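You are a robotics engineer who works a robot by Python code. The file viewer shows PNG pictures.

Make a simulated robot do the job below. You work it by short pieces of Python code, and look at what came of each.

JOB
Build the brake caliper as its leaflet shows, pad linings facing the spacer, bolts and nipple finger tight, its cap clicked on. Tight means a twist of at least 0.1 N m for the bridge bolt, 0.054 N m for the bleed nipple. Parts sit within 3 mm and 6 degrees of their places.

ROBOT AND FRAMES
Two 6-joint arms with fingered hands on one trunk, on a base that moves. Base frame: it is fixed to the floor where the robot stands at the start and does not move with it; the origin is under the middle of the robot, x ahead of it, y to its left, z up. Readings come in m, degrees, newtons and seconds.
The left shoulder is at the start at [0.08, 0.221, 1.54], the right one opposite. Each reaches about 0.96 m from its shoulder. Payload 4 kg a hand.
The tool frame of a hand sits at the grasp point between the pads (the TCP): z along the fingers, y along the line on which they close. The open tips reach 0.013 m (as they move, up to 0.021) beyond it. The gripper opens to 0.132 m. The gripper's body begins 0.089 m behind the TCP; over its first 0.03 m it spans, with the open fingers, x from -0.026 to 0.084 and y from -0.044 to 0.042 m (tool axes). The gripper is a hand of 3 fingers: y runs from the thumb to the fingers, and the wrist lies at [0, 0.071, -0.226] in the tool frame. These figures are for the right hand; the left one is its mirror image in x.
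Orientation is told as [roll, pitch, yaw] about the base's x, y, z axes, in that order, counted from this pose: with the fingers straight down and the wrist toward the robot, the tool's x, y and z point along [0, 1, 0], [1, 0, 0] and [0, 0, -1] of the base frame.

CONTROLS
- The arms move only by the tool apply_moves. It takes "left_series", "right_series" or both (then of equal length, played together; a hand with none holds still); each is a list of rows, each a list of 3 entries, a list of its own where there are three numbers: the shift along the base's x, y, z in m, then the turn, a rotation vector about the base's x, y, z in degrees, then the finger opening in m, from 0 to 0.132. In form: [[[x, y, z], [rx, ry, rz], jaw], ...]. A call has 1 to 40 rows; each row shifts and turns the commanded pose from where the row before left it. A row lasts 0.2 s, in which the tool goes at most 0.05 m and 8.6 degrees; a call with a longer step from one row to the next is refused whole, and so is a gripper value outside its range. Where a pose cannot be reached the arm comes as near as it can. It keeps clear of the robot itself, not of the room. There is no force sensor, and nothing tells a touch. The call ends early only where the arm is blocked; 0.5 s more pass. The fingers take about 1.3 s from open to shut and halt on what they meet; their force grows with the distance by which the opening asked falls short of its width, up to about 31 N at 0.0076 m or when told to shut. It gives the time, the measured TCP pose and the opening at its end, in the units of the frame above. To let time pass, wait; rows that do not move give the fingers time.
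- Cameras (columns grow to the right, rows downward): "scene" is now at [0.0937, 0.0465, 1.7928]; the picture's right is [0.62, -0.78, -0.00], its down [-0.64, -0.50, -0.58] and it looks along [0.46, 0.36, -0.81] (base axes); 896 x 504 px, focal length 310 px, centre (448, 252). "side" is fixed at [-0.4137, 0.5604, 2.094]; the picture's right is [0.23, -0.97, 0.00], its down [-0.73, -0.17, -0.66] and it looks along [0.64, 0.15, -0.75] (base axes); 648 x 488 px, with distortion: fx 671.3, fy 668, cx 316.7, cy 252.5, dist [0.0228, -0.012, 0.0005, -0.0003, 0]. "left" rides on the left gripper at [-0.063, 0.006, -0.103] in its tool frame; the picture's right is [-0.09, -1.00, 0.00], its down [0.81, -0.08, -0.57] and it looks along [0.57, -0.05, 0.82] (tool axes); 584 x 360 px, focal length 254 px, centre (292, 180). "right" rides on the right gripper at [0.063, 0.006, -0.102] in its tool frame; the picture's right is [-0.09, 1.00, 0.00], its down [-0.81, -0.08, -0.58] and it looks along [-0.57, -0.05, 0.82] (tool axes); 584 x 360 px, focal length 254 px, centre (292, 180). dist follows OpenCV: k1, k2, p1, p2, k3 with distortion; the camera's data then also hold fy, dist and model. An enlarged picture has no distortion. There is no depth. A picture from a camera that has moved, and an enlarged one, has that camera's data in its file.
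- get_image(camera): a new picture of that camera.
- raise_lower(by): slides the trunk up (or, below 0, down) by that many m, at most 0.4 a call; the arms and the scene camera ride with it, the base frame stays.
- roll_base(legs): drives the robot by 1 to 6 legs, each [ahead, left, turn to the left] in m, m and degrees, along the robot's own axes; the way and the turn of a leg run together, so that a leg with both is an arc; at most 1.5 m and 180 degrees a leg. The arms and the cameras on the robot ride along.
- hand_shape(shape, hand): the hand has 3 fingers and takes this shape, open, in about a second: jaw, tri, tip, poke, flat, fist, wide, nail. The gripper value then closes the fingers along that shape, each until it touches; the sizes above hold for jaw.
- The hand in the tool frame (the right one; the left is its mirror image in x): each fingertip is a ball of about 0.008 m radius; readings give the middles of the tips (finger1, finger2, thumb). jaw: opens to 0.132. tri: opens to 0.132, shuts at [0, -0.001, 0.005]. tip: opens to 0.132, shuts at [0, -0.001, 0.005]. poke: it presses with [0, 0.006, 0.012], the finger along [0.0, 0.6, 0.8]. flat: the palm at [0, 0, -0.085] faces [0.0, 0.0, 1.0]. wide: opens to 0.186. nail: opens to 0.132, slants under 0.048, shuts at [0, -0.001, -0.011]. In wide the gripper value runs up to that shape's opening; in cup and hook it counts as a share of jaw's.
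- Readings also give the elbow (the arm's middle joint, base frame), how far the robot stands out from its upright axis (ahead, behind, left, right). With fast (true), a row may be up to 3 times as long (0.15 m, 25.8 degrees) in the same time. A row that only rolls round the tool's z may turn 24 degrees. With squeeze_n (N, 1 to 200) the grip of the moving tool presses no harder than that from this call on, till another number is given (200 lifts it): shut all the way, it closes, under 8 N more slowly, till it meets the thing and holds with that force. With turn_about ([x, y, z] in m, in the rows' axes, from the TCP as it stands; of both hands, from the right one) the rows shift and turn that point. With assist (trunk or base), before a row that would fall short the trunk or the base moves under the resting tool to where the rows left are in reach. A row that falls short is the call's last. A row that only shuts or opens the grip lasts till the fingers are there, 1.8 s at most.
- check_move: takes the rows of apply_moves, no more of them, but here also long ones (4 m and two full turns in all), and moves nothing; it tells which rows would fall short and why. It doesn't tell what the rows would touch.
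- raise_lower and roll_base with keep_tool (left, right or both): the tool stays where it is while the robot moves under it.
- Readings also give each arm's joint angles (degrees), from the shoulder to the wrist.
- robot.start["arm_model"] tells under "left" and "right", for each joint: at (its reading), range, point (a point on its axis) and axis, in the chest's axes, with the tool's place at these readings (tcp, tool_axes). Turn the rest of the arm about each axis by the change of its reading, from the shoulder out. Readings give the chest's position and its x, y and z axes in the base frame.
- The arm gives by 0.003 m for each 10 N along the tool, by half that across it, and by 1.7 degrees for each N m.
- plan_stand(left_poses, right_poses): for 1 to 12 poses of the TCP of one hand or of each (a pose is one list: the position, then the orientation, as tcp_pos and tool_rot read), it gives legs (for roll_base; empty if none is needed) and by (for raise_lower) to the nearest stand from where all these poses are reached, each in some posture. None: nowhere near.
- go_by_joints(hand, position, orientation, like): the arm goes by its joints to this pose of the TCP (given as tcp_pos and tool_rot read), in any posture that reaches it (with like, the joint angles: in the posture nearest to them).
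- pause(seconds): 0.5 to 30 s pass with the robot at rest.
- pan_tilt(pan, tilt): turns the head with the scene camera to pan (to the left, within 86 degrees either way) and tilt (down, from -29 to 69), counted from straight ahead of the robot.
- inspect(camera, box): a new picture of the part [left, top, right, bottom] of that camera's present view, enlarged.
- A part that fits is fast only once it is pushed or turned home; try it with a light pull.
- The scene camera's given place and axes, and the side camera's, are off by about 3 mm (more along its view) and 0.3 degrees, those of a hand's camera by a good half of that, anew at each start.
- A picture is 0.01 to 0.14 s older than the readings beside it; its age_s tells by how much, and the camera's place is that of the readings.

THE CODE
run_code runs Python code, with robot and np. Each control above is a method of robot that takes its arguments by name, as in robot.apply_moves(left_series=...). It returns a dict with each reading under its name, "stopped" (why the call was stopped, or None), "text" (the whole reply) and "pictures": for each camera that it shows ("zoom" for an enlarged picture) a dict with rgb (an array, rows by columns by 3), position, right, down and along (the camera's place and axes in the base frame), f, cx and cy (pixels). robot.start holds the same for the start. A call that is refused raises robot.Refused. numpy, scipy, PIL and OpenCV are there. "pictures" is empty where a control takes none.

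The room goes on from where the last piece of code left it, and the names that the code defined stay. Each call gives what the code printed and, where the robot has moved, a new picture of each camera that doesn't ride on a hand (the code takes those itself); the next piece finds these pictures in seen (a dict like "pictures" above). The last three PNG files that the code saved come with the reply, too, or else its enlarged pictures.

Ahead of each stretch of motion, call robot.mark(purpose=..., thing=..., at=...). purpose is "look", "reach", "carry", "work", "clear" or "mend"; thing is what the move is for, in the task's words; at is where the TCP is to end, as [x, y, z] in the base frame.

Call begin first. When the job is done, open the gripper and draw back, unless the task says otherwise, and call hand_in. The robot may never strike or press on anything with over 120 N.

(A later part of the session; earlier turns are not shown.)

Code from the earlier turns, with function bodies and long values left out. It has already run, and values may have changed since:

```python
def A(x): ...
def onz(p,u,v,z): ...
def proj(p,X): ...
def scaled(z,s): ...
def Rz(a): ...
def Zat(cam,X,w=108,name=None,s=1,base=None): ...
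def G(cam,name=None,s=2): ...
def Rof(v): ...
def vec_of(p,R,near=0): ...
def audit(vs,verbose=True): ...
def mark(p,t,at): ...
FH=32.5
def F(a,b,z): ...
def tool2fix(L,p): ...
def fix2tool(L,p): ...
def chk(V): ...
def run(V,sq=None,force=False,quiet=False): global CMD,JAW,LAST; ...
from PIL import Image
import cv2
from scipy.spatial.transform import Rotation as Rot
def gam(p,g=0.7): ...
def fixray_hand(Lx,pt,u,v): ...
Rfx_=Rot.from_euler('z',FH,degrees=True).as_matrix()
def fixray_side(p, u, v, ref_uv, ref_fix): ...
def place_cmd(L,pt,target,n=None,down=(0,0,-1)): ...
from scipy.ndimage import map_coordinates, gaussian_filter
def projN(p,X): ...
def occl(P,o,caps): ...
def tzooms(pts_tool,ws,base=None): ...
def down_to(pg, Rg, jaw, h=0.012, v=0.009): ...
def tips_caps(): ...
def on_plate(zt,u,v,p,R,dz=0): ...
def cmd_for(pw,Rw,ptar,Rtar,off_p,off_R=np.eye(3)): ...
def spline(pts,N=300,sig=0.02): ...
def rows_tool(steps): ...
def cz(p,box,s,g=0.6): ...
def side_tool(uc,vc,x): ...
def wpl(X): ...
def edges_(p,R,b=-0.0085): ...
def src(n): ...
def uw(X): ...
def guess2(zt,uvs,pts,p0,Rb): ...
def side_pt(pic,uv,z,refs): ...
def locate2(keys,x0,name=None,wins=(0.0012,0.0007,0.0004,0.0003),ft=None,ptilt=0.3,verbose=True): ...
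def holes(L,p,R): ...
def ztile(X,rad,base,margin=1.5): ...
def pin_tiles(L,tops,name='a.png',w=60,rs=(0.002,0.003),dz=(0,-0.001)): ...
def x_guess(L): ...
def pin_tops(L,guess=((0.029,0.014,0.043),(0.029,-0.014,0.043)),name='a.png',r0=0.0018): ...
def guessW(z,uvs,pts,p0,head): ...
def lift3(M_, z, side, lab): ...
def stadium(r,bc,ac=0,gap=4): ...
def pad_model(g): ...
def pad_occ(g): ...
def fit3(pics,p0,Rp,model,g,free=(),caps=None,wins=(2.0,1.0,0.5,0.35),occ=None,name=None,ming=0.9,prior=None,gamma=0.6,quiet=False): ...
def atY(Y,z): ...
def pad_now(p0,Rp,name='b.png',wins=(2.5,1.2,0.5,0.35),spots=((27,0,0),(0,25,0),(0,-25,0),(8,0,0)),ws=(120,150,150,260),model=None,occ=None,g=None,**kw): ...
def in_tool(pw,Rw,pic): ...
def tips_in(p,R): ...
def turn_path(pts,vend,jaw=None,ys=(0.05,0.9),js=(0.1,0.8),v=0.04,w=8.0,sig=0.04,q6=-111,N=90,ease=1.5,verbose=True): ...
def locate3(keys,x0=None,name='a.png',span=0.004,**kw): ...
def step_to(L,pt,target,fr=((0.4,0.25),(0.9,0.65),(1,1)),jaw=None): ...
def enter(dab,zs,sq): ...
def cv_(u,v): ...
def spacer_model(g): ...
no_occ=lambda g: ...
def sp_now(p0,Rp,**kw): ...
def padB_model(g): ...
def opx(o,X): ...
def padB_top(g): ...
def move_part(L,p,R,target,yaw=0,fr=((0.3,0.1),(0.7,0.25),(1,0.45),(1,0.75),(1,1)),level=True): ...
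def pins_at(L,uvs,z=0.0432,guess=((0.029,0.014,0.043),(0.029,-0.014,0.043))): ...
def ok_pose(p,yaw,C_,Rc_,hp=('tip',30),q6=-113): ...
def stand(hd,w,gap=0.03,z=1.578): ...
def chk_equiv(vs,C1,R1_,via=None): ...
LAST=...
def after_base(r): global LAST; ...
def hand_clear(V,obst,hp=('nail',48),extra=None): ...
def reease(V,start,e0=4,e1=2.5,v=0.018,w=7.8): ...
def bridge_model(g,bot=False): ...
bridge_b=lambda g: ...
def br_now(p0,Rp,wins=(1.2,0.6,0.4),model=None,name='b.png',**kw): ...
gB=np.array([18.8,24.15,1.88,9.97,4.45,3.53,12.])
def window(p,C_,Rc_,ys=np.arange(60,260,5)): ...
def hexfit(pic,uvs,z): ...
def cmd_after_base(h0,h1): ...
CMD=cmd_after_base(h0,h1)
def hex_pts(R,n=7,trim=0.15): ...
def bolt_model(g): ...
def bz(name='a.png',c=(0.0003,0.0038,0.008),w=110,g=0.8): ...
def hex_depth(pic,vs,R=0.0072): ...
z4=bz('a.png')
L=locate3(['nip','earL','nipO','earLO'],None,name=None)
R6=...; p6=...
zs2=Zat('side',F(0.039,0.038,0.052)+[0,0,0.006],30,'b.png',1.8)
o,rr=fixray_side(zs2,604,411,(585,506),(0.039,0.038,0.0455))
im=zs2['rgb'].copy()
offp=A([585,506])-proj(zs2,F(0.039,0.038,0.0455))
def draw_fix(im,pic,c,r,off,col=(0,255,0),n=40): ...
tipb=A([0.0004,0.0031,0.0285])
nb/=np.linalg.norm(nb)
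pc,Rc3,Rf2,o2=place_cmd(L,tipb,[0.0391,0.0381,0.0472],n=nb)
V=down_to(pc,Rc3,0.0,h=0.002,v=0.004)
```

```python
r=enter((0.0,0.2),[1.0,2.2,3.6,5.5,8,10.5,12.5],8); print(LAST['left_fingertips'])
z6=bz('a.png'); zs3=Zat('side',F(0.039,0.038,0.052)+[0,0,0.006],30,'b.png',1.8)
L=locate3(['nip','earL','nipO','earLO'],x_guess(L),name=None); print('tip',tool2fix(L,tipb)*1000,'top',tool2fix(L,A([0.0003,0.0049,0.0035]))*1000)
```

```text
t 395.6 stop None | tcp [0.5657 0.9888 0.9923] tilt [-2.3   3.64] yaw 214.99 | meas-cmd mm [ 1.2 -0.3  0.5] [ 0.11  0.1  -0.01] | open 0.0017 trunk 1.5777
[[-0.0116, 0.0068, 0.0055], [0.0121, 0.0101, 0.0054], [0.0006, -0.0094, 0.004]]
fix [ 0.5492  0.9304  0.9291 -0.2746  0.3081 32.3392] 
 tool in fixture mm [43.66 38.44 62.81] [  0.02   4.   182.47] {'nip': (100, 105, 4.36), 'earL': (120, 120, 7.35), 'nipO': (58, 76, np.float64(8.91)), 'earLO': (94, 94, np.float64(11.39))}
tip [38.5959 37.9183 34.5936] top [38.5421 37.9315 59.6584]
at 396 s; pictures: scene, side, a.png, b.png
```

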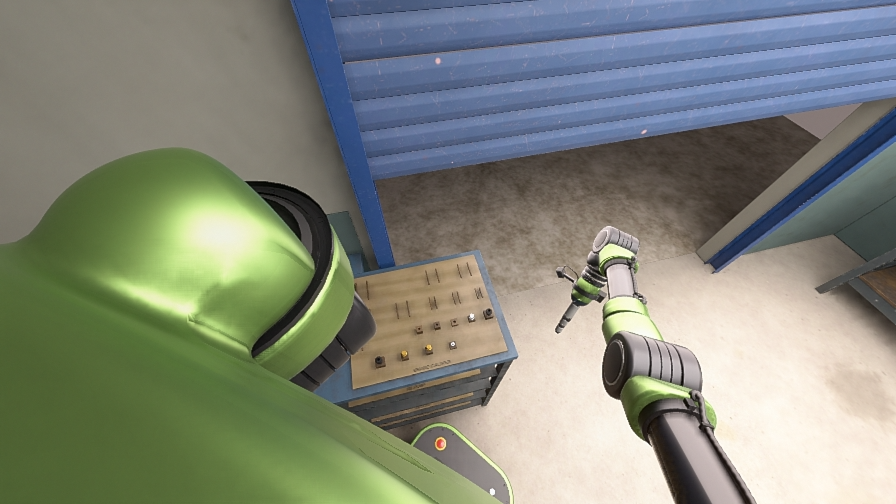

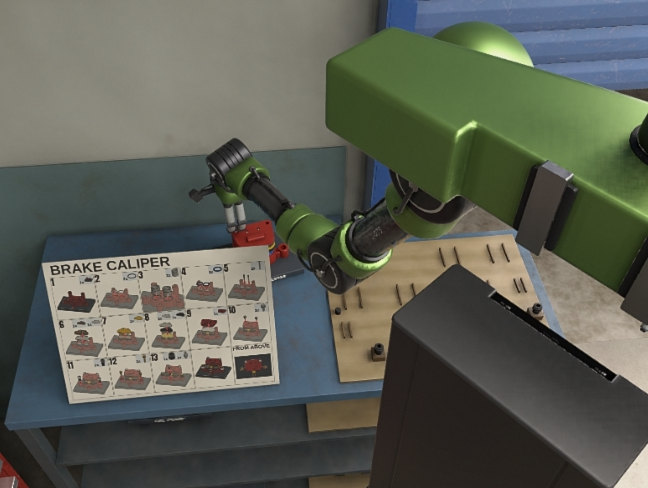

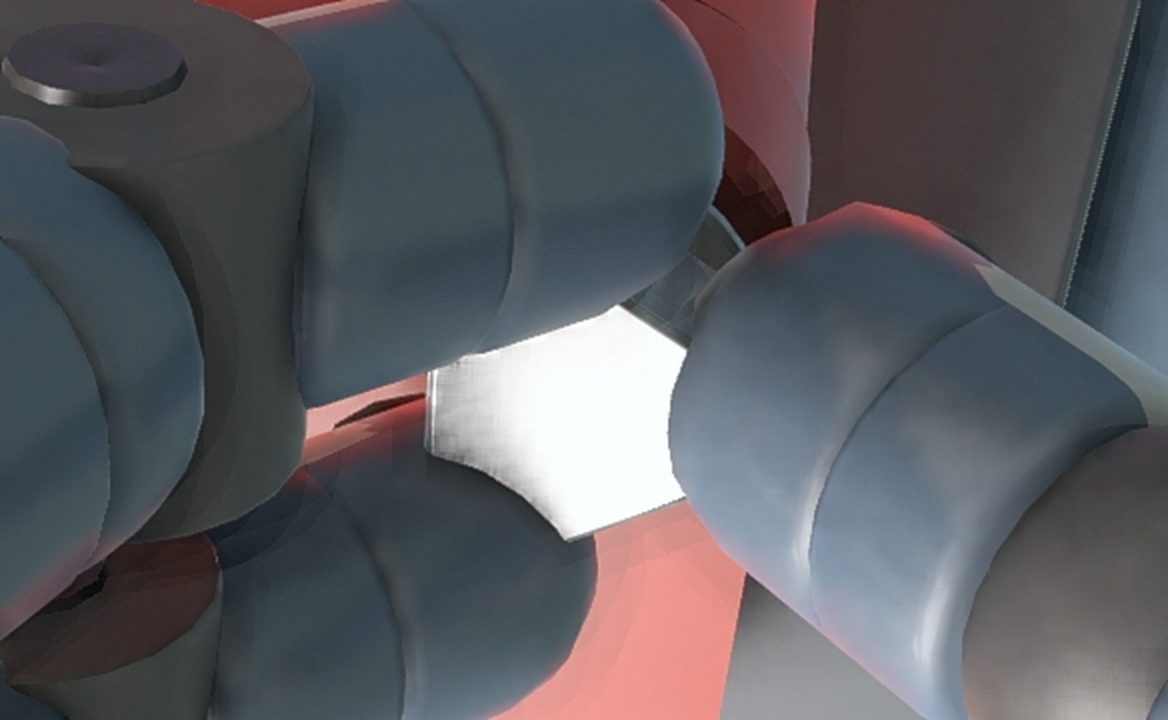

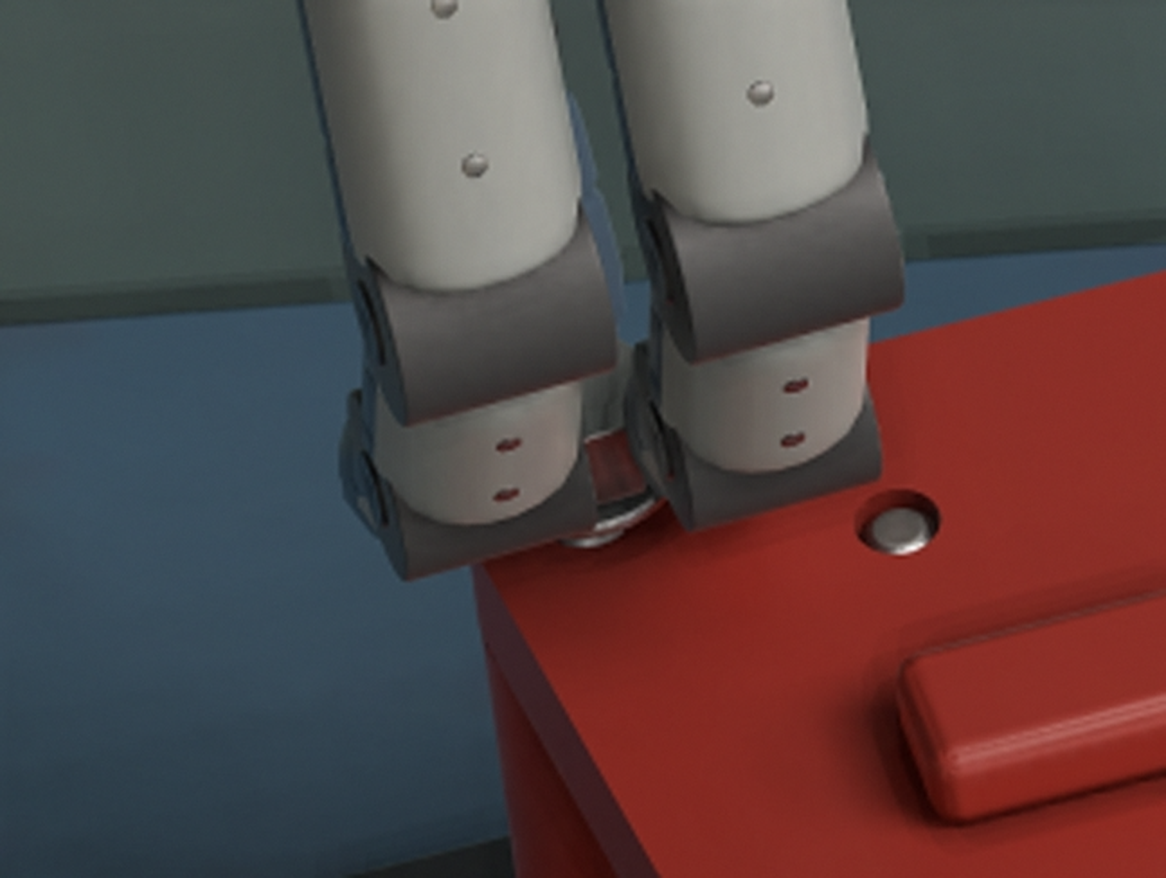

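```python
ptb=A([0.0003,0.0050,0.0])
def axis_cmd(L,ax,ztcp,dyaw=0.0,pt=None,tilt=None):
    """command that puts the tool upright, turned by dyaw, with tool point pt (z=0 plane) on the fixture axis ax at height ztcp"""
    pt=ptb if pt is None else pt
    yf=vec_of(L['p'],L['R'],L['cmd'][5]-FH)[5]+dyaw; Rf=Rof(np.r_[0,0,0,(0,0) if tilt is None else tilt,yf]); o=np.r_[ax,ztcp]-Rf@pt
    Rc=Rfx_@Rf@L['R'].T@Rfx_.T@Rof(L['cmd'])
    return vec_of(L['cmd'][:3]+Rfx_@(o-L['p']),Rc,L['cmd'][5]+dyaw)
AXL=A([0.039,0.038]); AXR=A([0.039,-0.038])
c1=CMD.copy(); c1[2]-=0.0012; c2=axis_cmd(L,AXL,0.0612); print(c1,c2)
V=np.array([np.r_[c1,0.0],np.r_[c1,0.008],np.r_[c1,0.016],np.r_[(c1+c2)/2,0.02],np.r_[c2,0.02]])
r=run(V,sq=8); print(LAST['left_fingertips'])
z6=bz('a.png'); zs3=Zat('side',F(0.039,0.038,0.052)+[0,0,0.006],30,'b.png',1.8); b=G('left','c.png',2)
```

```text
[  0.5645   0.9891   0.9906  -2.408    3.5397 215.    ] [  0.5648   0.9893   0.9902  -0.2755   0.154  214.9947]
t 397.7 stop None | tcp [0.5649 0.9879 0.9924] tilt [-0.47  0.16] yaw 214.8 | meas-cmd mm [ 0.1 -1.4  2.2] [-0.2   0.   -0.19] | open 0.0207 trunk 1.5777
[[-0.0115, 0.018, 0.0044], [0.0118, 0.0179, 0.005], [0.0005, -0.0196, 0.0036]]
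at 398 s; pictures: scene, side, a.png, b.png, c.png
```

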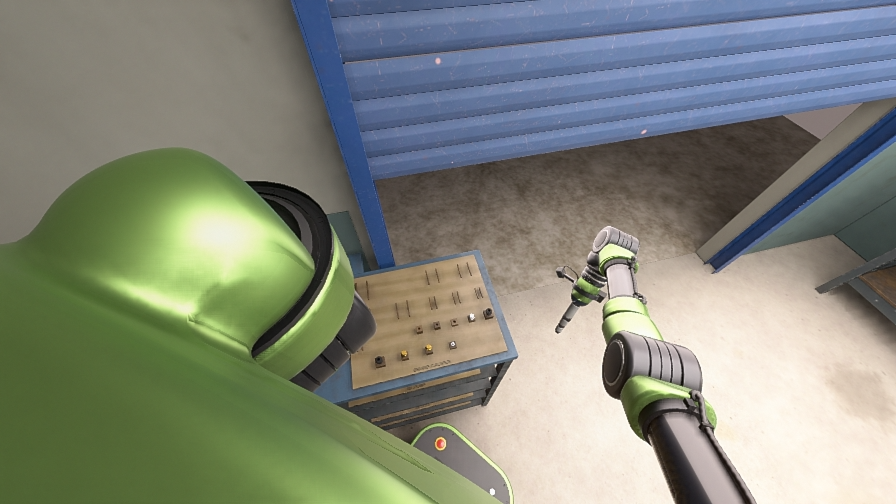

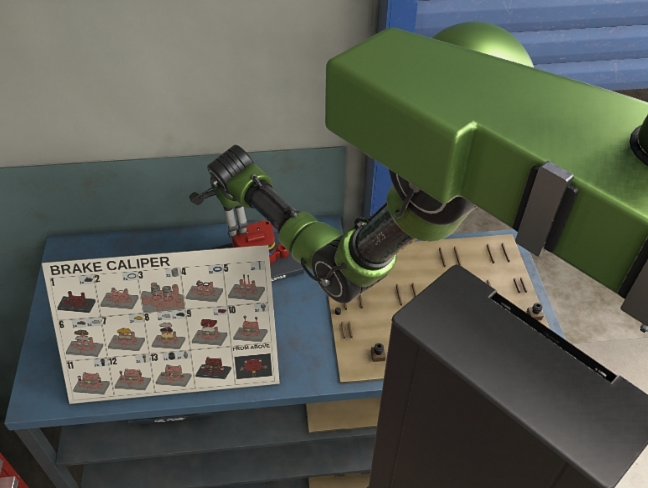

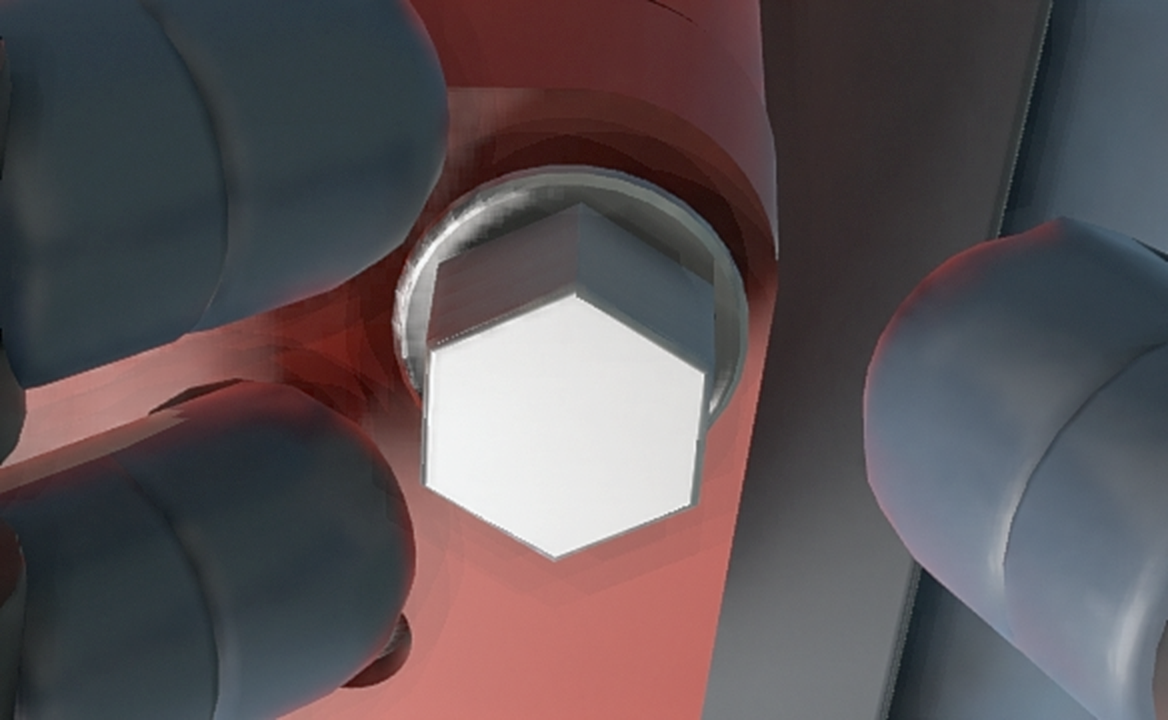

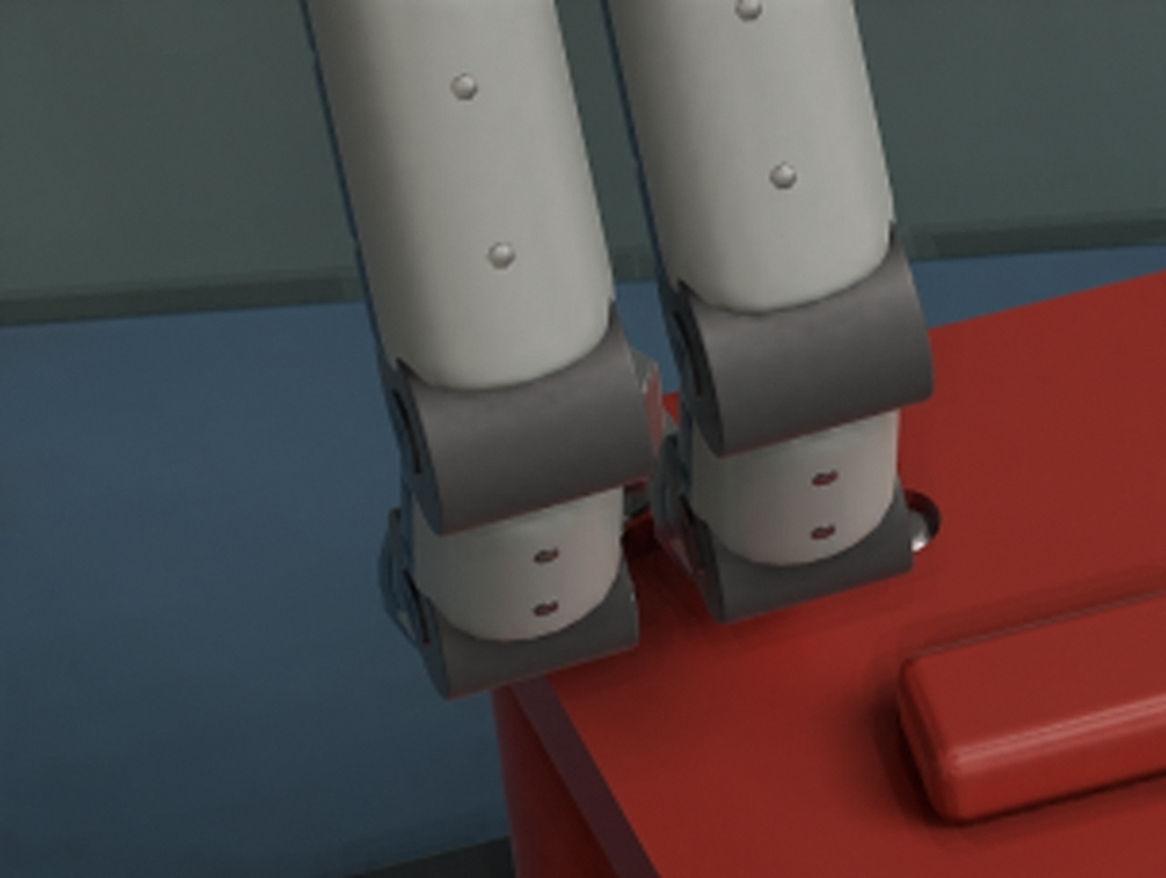

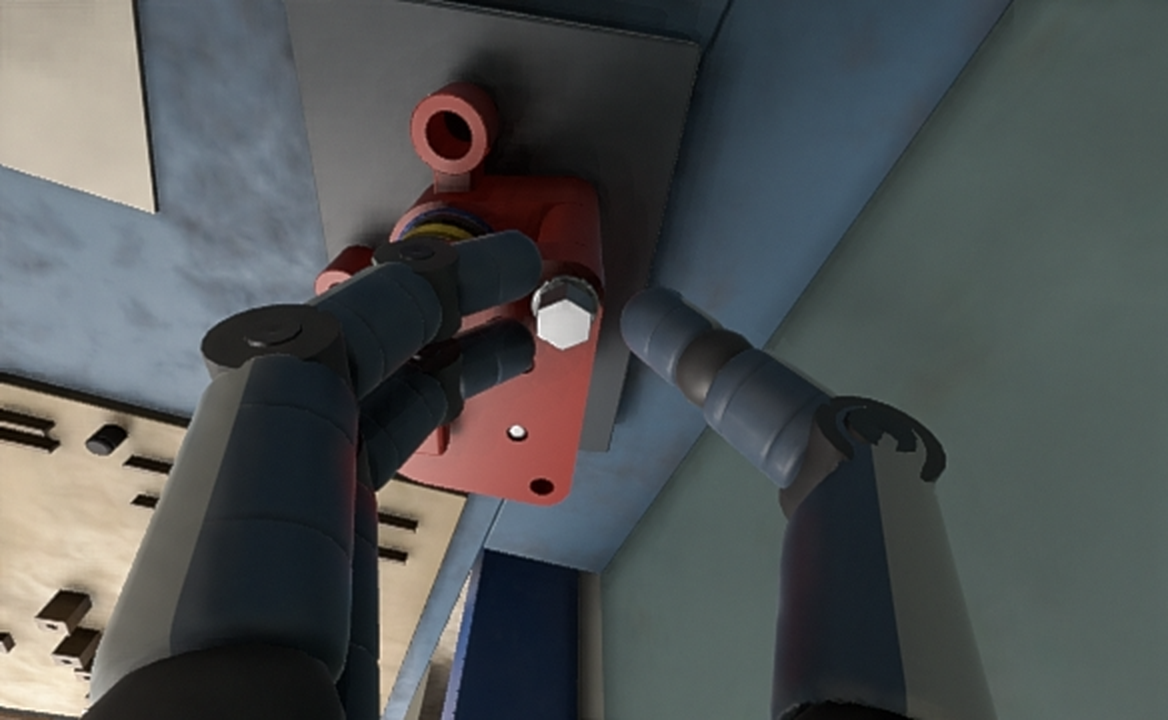

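```python
RB_fix=Rot.from_rotvec([0,-0.02,0]).as_matrix(); pB_fix=A([0.0001,0.0001,0.0446])
def L_guess(L):
    dR=Rfx_.T@Rof(CMD)@Rof(L['cmd']).T@Rfx_
    return dict(p=L['p']+Rfx_.T@(CMD[:3]-L['cmd'][:3]),R=dR@L['R'],cmd=CMD.copy(),x=L['x'])
def locB(L,spots,ws,name=None,wins=(2,1.2,0.6,0.4),quiet=False):
    Lg=L_guess(L); p0=fix2tool(Lg,pB_fix); Rp=Lg['R'].T@RB_fix
    base=G('left'); pics=tzooms([p0+Rp@A(v)/1000 for v in spots],ws,base)
    def occB(g):
        def f(P,o,lab):
            m=np.zeros(len(P),bool)
            for c,rad in BOLTS_IN:
                for hz in (1,5,9,12):
                    cc=A([c[0],c[1],hz]); d=P-o; Ld=np.linalg.norm(d,axis=1); d=d/Ld[:,None]; s=np.clip(d@(cc-o),0,Ld); m|=np.linalg.norm(o+d*s[:,None]-cc,axis=1)<rad
            return m
        return f
    p,R,_=fit3(pics,p0,Rp,bridge_model,gB,caps=tips_caps(),occ=occB,name=name,wins=wins,gamma=0.8,prior=1.0,quiet=quiet)
    Rf=RB_fix@R.T; Ln=dict(p=pB_fix-Rf@p,R=Rf,cmd=CMD.copy(),x=L['x'],b=base)
    if not quiet:
        vv=vec_of(Ln['p'],Ln['R'],CMD[5]-FH); print('tool in fixture',(vv[:3]*1000).round(2),vv[3:].round(2),'dev from guess',((Ln['p']-Lg['p'])*1000).round(2))
    return Ln
BOLTS_IN=[((39,38),9.0)]
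LB=locB(L,((39,30,0),(10,35,0),(35,-30,0),(25,0,0)),(130,150,150,330),name='a.png')
print('axis in tool',fix2tool(LB,[0.039,0.038,0.058])*1000)
vs=[(575,296),(704,374),(691,503),(555,556),(428,484),(433,351)]
c,a0=hex_depth(z6,vs); print(tool2fix(LB,c)*1000)
for z_ in (0.009,0.010,0.011): print('base',z_,(onz(z6,581,204,z_)*1000).round(2),'top vertex',(onz(z6,575,292,c[2]+0.0002)*1000).round(2))
for z_ in (0.0105,0.0115,0.0125): print('flange',z_,(onz(z6,575,166,z_)*1000).round(2),np.linalg.norm(onz(z6,393,325,z_)-onz(z6,748,325,z_))/2)
```

```text
part at [36.97 45.07 18.1 ] a [ 0.0415 -0.9989 -0.0224] up [ 0.0012  0.0225 -0.9997] n 264 inl 201 med 0.046 g [18.8  24.15  1.88  9.97  4.45  3.53 12.  ]
tool in fixture [43.64 38.95 62.51] [ -0.12   0.14 182.38] dev from guess [-0.34  0.43  1.31]
axis in tool [0.7443 4.6672 4.5222]
top [2.66 4.67 5.4 ] flat 29.8
[39.0738 36.0879 57.1308]
base 0.009 [-7.27  4.72  9.  ] top vertex [-4.54  4.71  5.6 ]
base 0.01 [-6.77  4.71 10.  ] top vertex [-4.54  4.71  5.6 ]
base 0.011 [-6.27  4.7  11.  ] top vertex [-4.54  4.71  5.6 ]
flange 0.0105 [-8.42  5.13 10.5 ] 0.00849806892375006
flange 0.0115 [-7.94  5.12 11.5 ] 0.008572941777703806
flange 0.0125 [-7.46  5.11 12.5 ] 0.008647814631657551
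at 398 s; pictures: a.png
```

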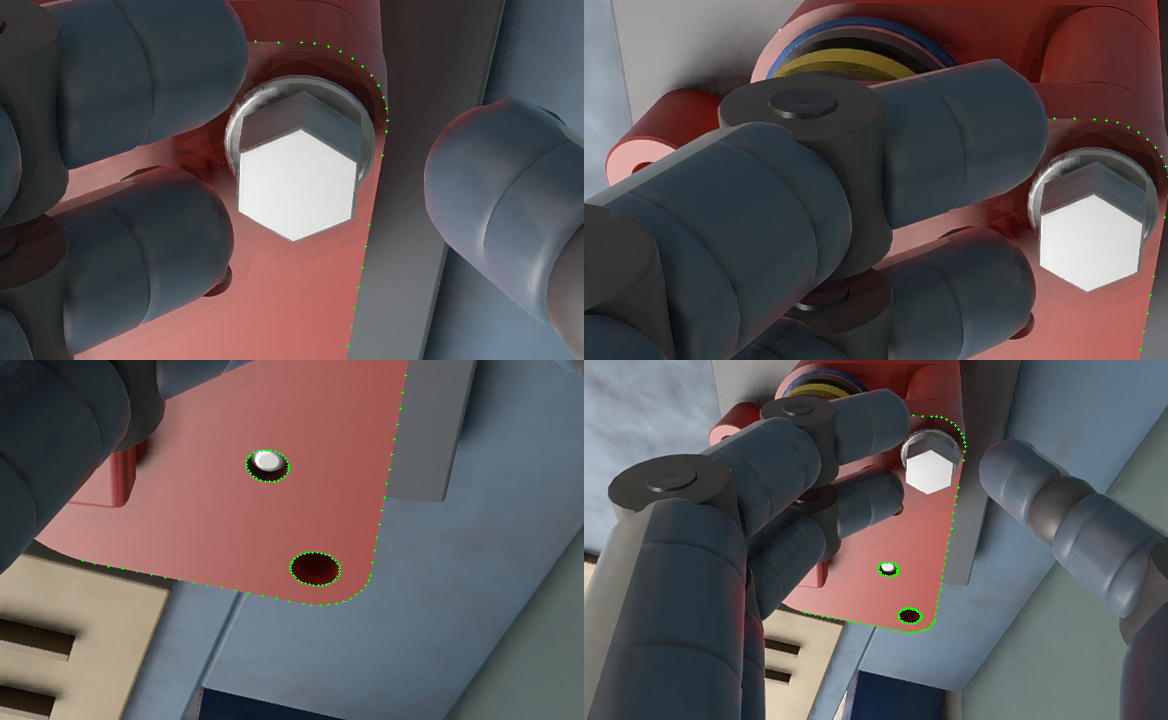

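```python
def ease_f(n,e=1.2):
    k=np.arange(n)+0.5; sp=np.minimum(1,np.minimum(k+.3,n-k+.3)/(e+.3)); return np.cumsum(sp)/sp.sum()
def turn_rows(L,ax,z0,z1,y0,y1,jaw,w=8.3,corr=None):
    n=2
    while np.abs(np.diff(np.r_[0,ease_f(n)])).max()*abs(y1-y0)>w: n+=1
    V=[]
    for f in ease_f(n):
        y=y0+(y1-y0)*f; v=axis_cmd(L,ax,z0+(z1-z0)*f,y-L['cmd'][5])
        if corr is not None: v[:3]+=corr(y)-corr(L['cmd'][5])
        V.append(np.r_[v,jaw])
    return np.array(V)
mark('work','bridge bolt',F(0.039,0.038,0.061))
c=axis_cmd(LB,AXL,0.0614,0)
V=np.vstack([[np.r_[c,0.012],np.r_[c,0.0],np.r_[c,0.0]],turn_rows(LB,AXL,0.0614,0.0606,215,95,0.0)])
print(len(V),audit(V),chk(V))
```

```text
19 {'joint': (13.197, 17), 'elbow': (19.655, 18), 'leaf': (0.025, 4), 'camleaf': (0.164, 0), 'post': (0.24, 0), 'wall': (0.019, 16)} ok
at 398 s; pictures: scene, side
```

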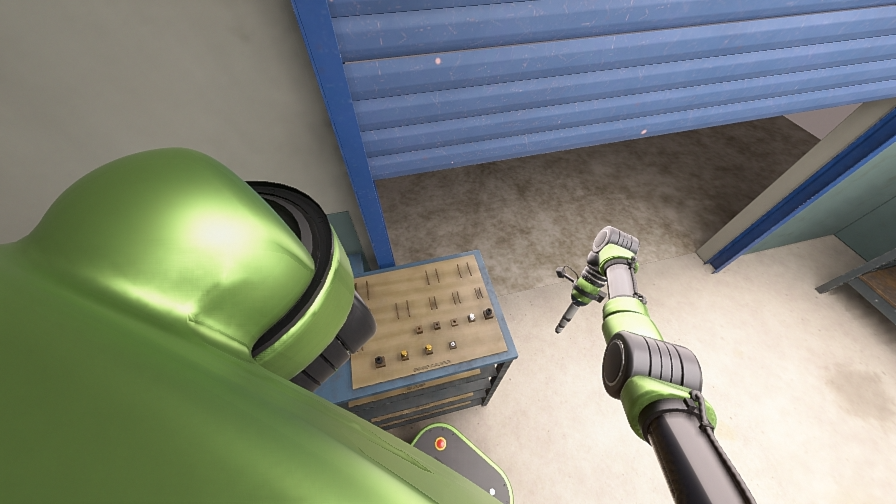

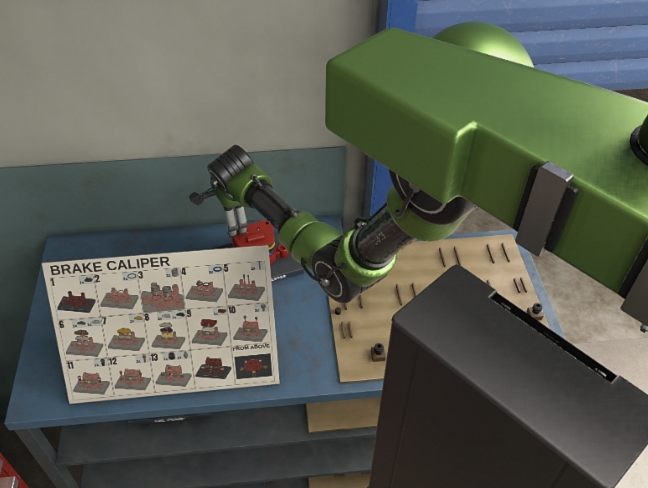

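```python
r=run(V[:3],sq=10); print(LAST['left_fingertips']); z7=bz('a.png')
```

```text
t 399.4 stop None | tcp [0.565  0.9894 0.9908] tilt [-0.42  0.08] yaw 214.8 | meas-cmd mm [-0.3  0.3  1.7] [-0.32 -0.03 -0.19] | open 0.0053 trunk 1.5787
[[-0.0122, 0.0071, 0.0041], [0.0123, 0.0133, 0.0055], [-0.0003, -0.0095, 0.0039]]
at 399 s; pictures: scene, side, a.png
```

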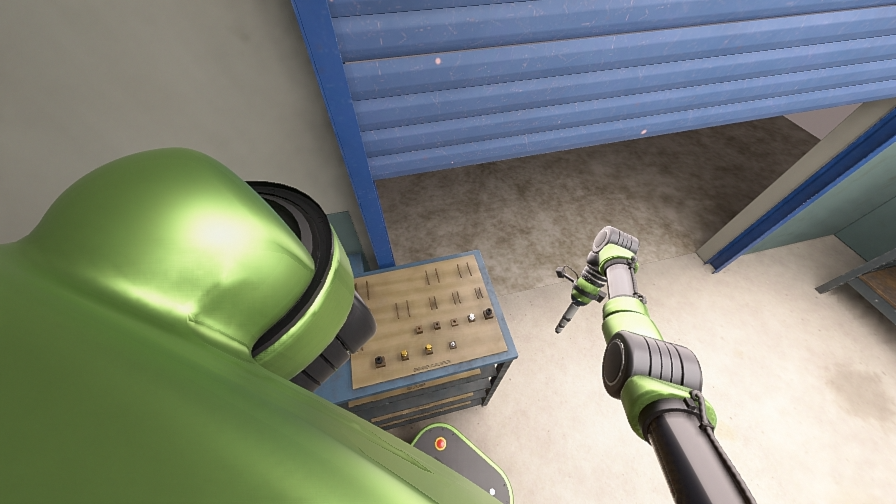

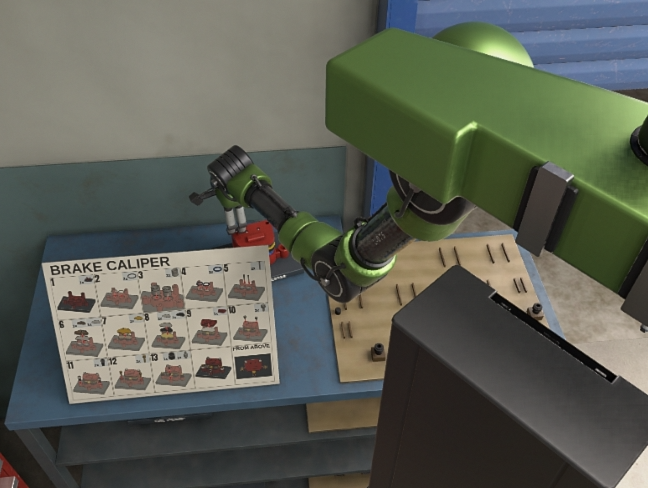

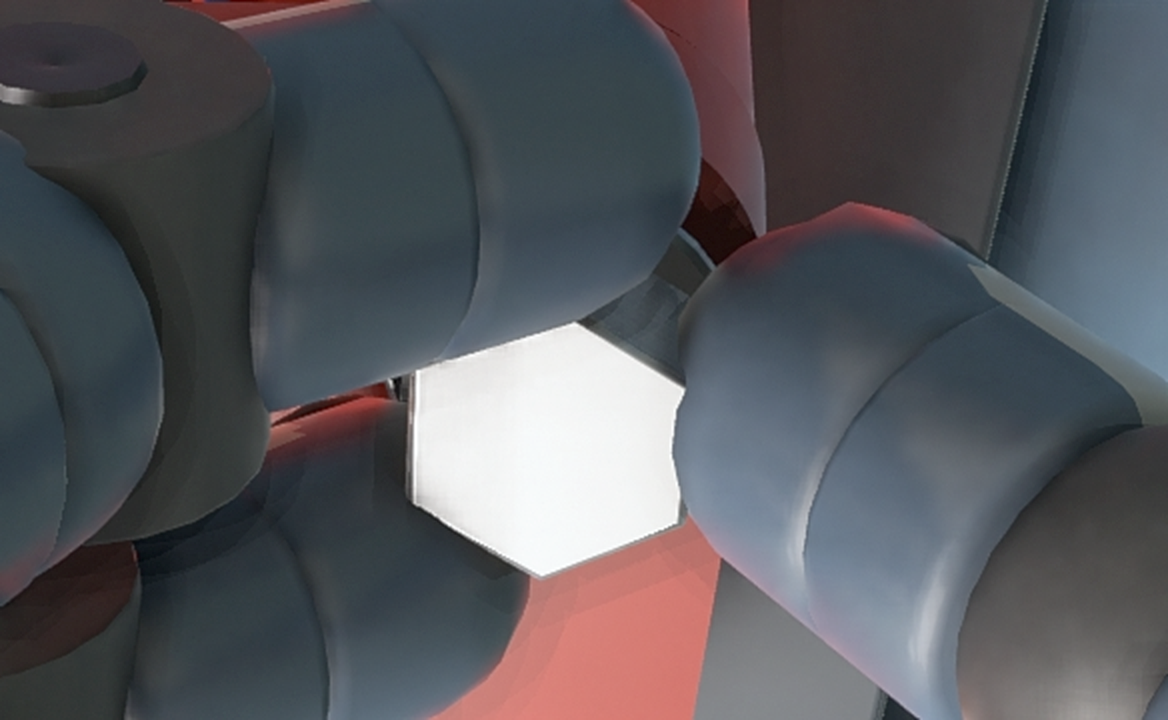

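```python
ptb=A([-0.0004,0.0050,0.0])
V=turn_rows(LB,AXL,0.0613,0.0606,215,95,0.0)
r=run(V,sq=10); print(LAST['left_fingertips']); z8=bz('a.png'); b=G('left','c.png',2)
LB2=locB(LB,((39,30,0),(10,35,0),(35,-10,0),(20,10,0)),(130,150,150,330),name='b.png'); print('axis in tool',fix2tool(LB2,[0.039,0.038,0.058])*1000)
```

```text
t 403.2 stop None | tcp [0.564  0.9807 0.991 ] tilt [0.3  0.02] yaw 94.7 | meas-cmd mm [ 2.6 -0.3  2.7] [ 0.16 -0.01 -0.3 ] | open 0.0043 trunk 1.5777
[[-0.012, 0.0036, 0.0032], [0.0122, 0.0106, 0.0039], [0.0, -0.0085, 0.0023]]
part at [ 17.76 -46.27  16.16] a [-0.8855  0.4642 -0.0191] up [ 0.0176 -0.0076 -0.9998] n 337 inl 268 med 0.042 g [18.8  24.15  1.88  9.97  4.45  3.53 12.  ]
tool in fixture [37.3  32.81 60.85] [ 0.08 -0.05 62.34] dev from guess [ 0.97 -0.95  0.25]
axis in tool [0.9028 5.3839 2.8553]
at 403 s; pictures: scene, side, a.png, c.png, b.png
```

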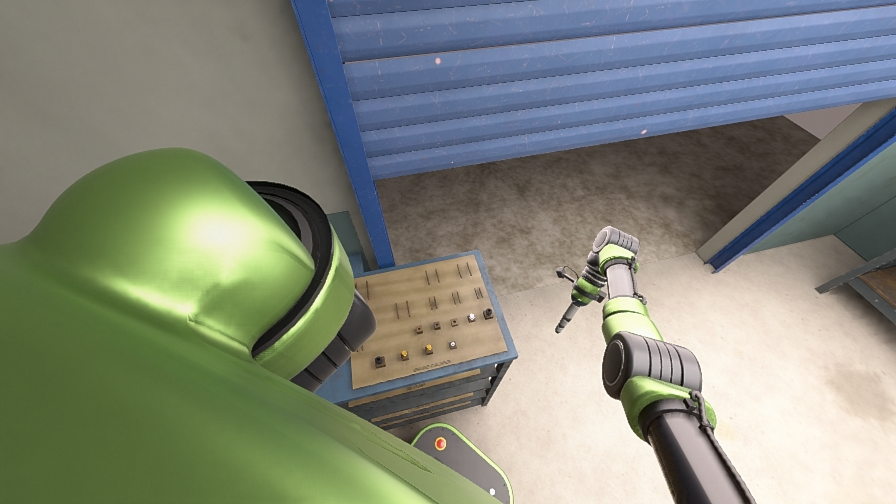

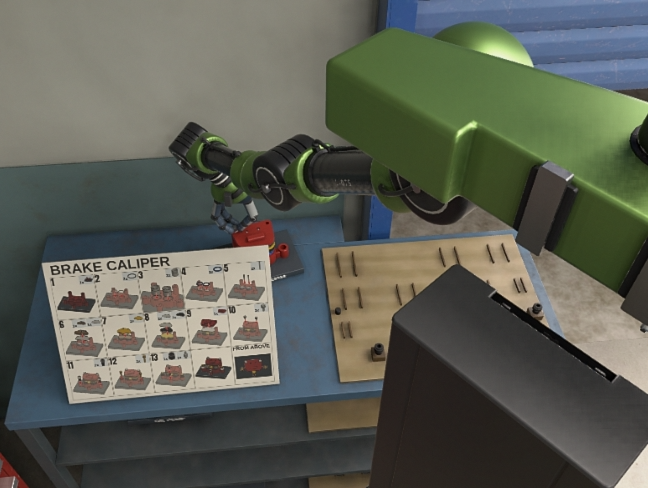

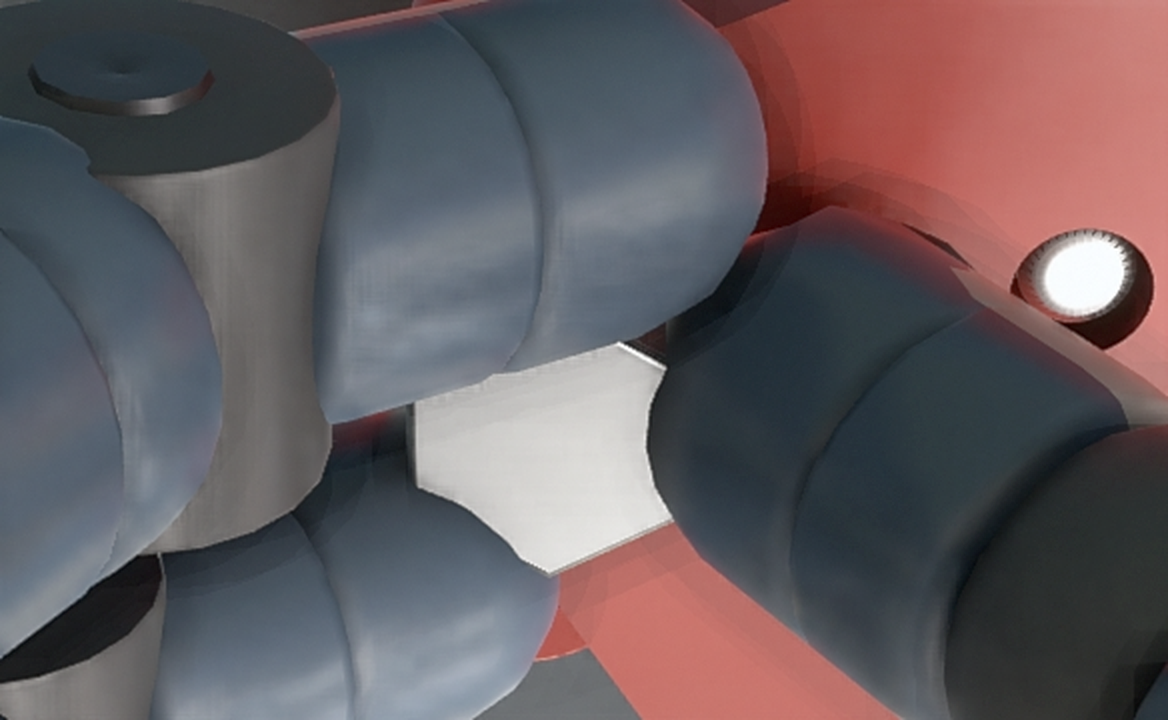

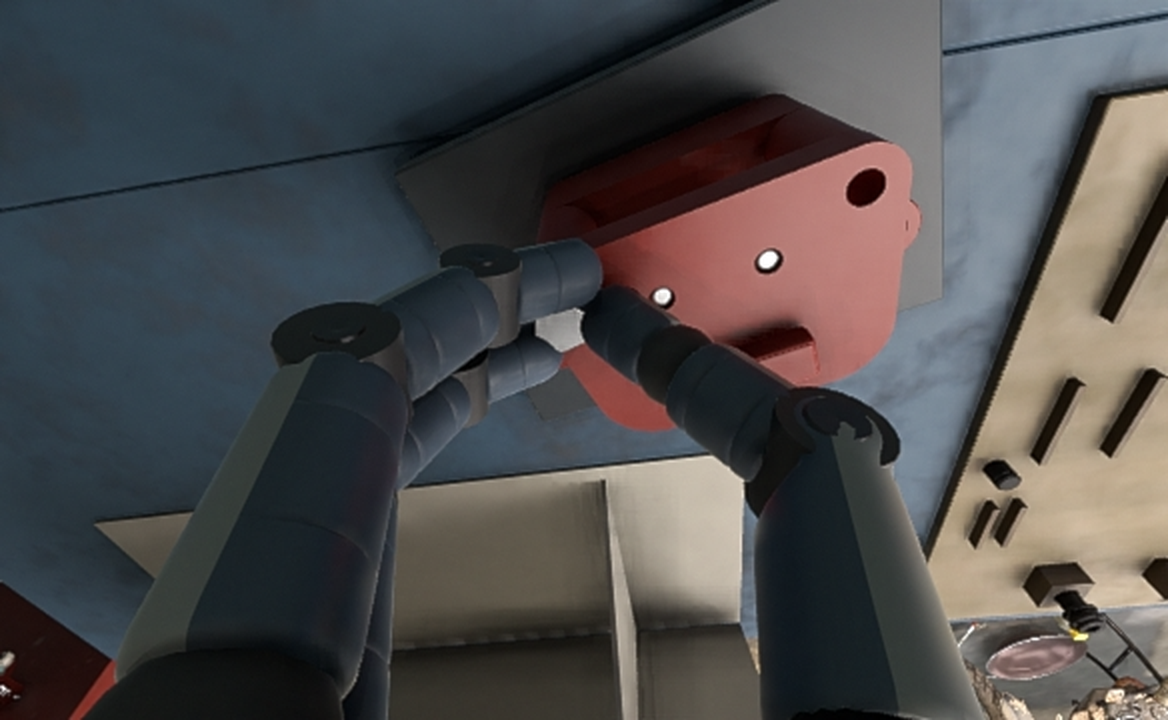

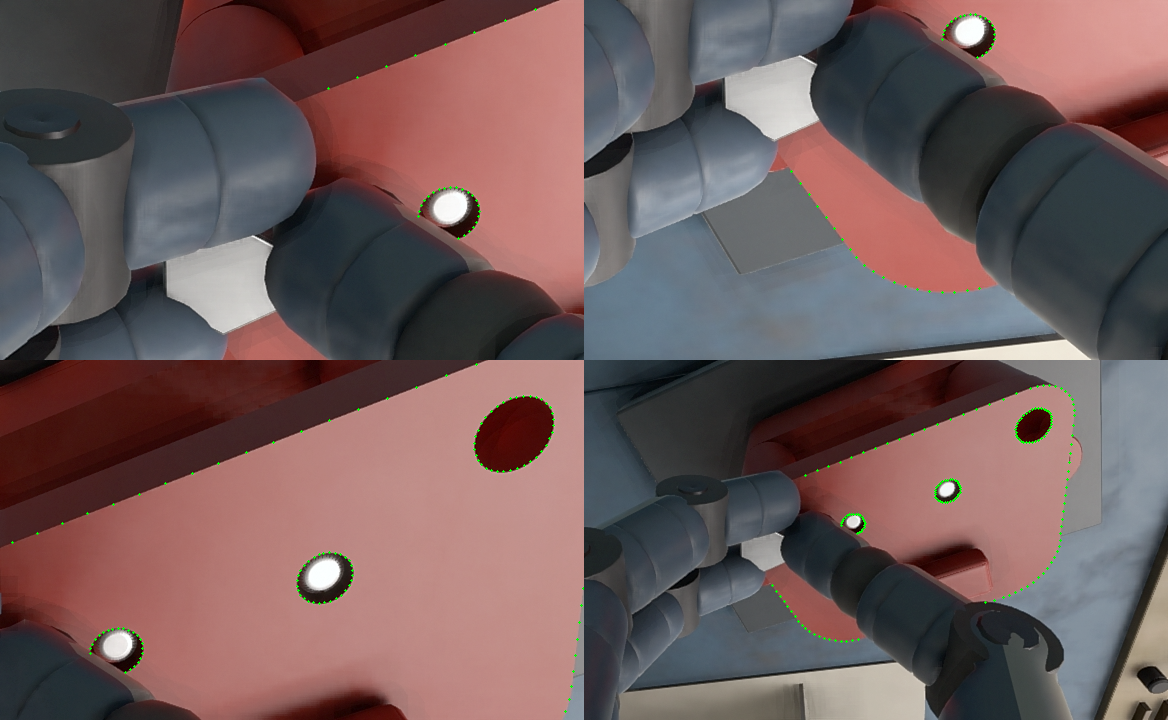

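```python
V=np.array([np.r_[CMD,j] for j in (0.010,0.02)])
r=run(V,sq=10); z9=bz('a.png')
LB2=locB(LB2,((39,30,0),(10,35,0),(35,-10,0),(20,10,0)),(130,150,150,330),name=None); print('axis in tool',fix2tool(LB2,[0.039,0.038,0.058])*1000)
```

```text
t 404.9 stop None | tcp [0.5626 0.9806 0.9888] tilt [0.08 0.21] yaw 94.8 | meas-cmd mm [ 1.2 -0.4  0.5] [-0.05  0.17 -0.2 ] | open 0.0218 trunk 1.579
part at [ 15.8  -46.84  15.43] a [-0.8861  0.4628 -0.0252] up [ 0.022  -0.0123 -0.9997] n 316 inl 248 med 0.052 g [18.8  24.15  1.88  9.97  4.45  3.53 12.  ]
tool in fixture [35.87 34.32 59.82] [-0.04  0.3  62.42] dev from guess [-1.43  1.51 -1.02]
axis in tool [-1.0786  4.7221  1.8042]
at 405 s; pictures: scene, side, a.png
```

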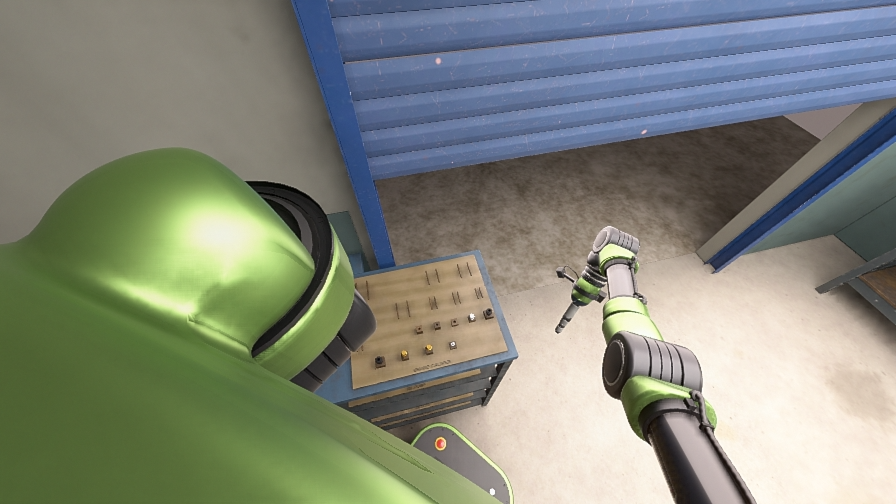

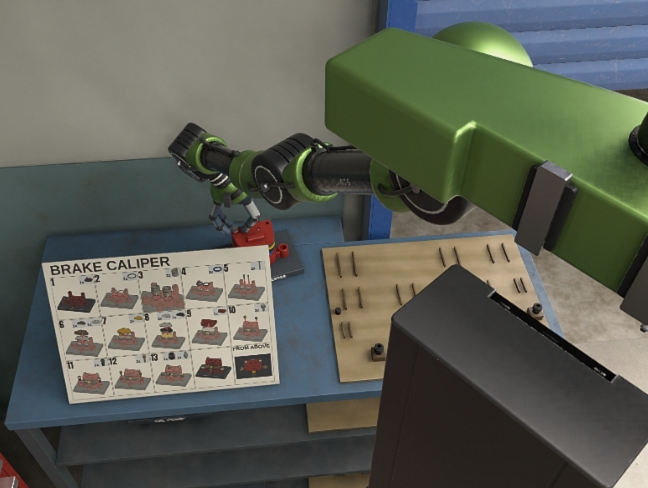

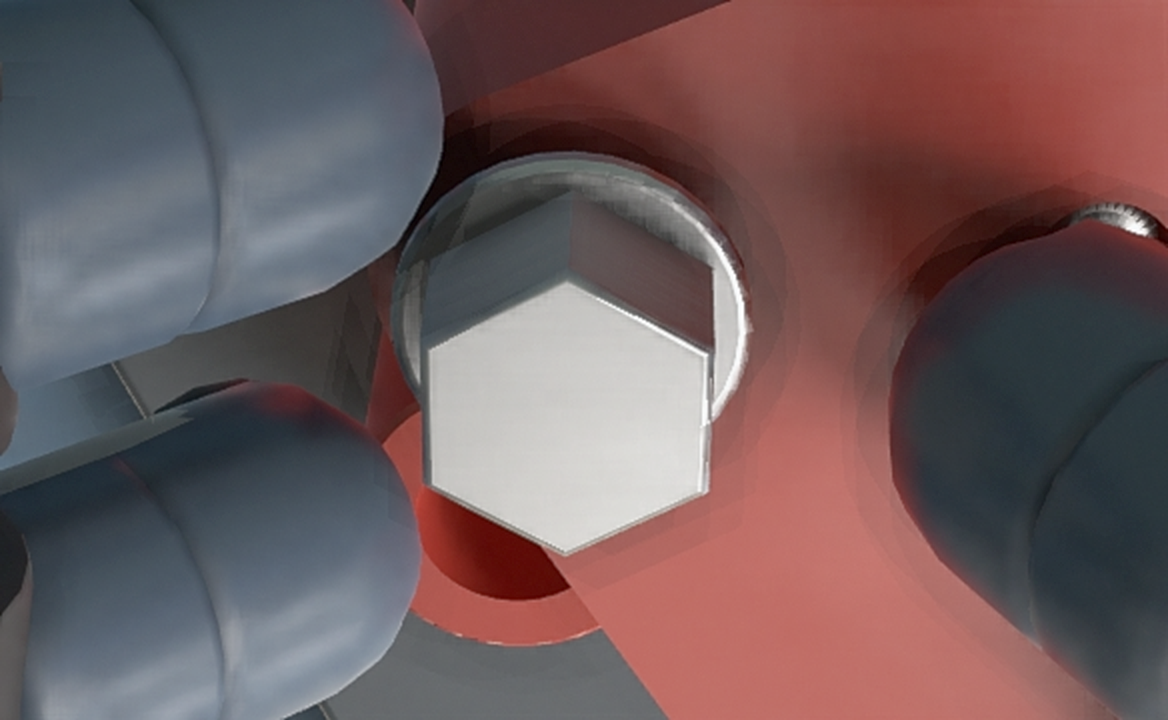

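```python
def on_axis(L,pic,uv,ax):
    a,d=fixray_hand(L,pic,*uv); s=((ax-a[:2])@d[:2])/(d[:2]@d[:2]); X=a+d*s; return X
def head_manual(L,pic,vs,ax):
    c,_,_=hexfit(pic,vs,0.002); X=on_axis(L,pic,proj(pic,c),ax); ct=fix2tool(L,X); c,R_,a0=hexfit(pic,vs,ct[2])
    print('top in fixture',(X*1000).round(2),'tool',(ct*1000).round(2),'R',round(R_*1000,2),'flat(tool)',round(a0,1)); return X,a0
head_manual(LB,z6,[(575,296),(704,374),(691,503),(555,556),(428,484),(433,351)],AXL)
head_manual(LB2,z9,[(568,282),(703,357),(702,489),(566,550),(430,482),(430,350)],AXL)
def head_auto(L,ax,ztop,AF=0.013,name='a.png',zr=0.003,pic=None,ch=0.0003):
    # silhouette of the hex top on the known axis: search height, side offset and angle
    c0=fix2tool(L,np.r_[ax,ztop]); pic=tzooms([c0+[0,0,0.003]],[80])[0] if pic is None else pic
    im=gaussian_filter(gam(pic,0.8)['rgb'].astype(float),(1,1,0)); gy,gx=np.gradient(im,axis=(0,1)); caps=tips_caps(); o=A(pic['position'])
    def score(y,ret=False):
        z_,dy,an,sc=y; c=fix2tool(L,np.r_[ax,z_])+[0,dy,0]; H=hex_pts(sc*AF/np.sqrt(3)*1000,n=8,trim=0.12); Rm=Rz(an)[:2,:2]
        N=np.c_[H[:,2:]@Rm.T,np.zeros(len(H))]; P=c+np.c_[H[:,:2]@Rm.T/1000,np.zeros(len(H))]
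        away=(N*(P-o)).sum(1)>0; P=P+np.where(away[:,None],[0,0,ch],-N*ch)
        q=projN(pic,P); q2=projN(pic,P+N*0.0002); Tn=projN(pic,P+np.cross(N,[0,0,1.])*0.0002)-q; n2=np.c_[-Tn[:,1],Tn[:,0]]; n2/=np.linalg.norm(n2,axis=1)[:,None]
        if ret: return q,c
        ui=np.clip(q[:,0],0,im.shape[1]-1); vi=np.clip(q[:,1],0,im.shape[0]-1)
        g_=np.stack([map_coordinates(gx[:,:,k],[vi,ui],order=1)*n2[:,0]+map_coordinates(gy[:,:,k],[vi,ui],order=1)*n2[:,1] for k in range(3)],1)
        return np.sqrt(np.linalg.norm(g_,axis=1)).mean()
    cand=sorted([(score((z_,dy,an,1)),z_,dy,an) for z_ in ztop+np.arange(-zr,zr+1e-6,0.0005) for dy in (-0.0008,-0.0004,0,0.0004,0.0008) for an in np.arange(0,60,4)],reverse=True)[:4]
    from scipy.optimize import minimize
    best=min([minimize(lambda y:-score((y[0]/1000,y[1]/1000,y[2]*5,1+y[3]/10)),[c[1]*1000,c[2]*1000,c[3]/5,0],method='Nelder-Mead',options=dict(xatol=0.01,fatol=1e-4,initial_simplex=A([c[1]*1000,c[2]*1000,c[3]/5,0])+np.vstack([np.zeros(4),np.eye(4)*0.2]))) for c in cand],key=lambda s:s.fun)
    y=(best.x[0]/1000,best.x[1]/1000,best.x[2]*5,1+best.x[3]/10); q,c=score(y,True)
    Rf=L['R']@Rz(y[2]); af=np.degrees(np.arctan2(Rf[1,0],Rf[0,0]))%60
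    if name:
        I=scaled(gam(pic,0.8),2)['rgb'].copy()
        for u,v in q: cv2.circle(I,(int(round(2*u+0.5)),int(round(2*v+0.5))),2,(0,255,0),-1)
        Image.fromarray(I).save(name)
    print('top z',round(y[0]*1000,2),'side',round(y[1]*1000,2),'scale',round(y[3],3),'flat in tool',round(y[2]%60,1),'in fixture',round(af,1),'tool',(c*1000).round(2),'score',round(-best.fun,2))
    return y[0],af,y[2]%60
head_auto(LB2,AXL,0.059)
```

```text
top in fixture [38.96 38.   60.27] tool [0.75 4.71 2.26] R 6.99 flat(tool) 29.8
top in fixture [38.98 37.96 59.77] tool [-1.07  4.67  0.03] R 6.95 flat(tool) 26.3
top z 59.71 side -0.2 scale 0.976 flat in tool 26.0 in fixture 6.4 tool [-1.07  4.52  0.09] score 5.74
at 405 s; pictures: a.png
```

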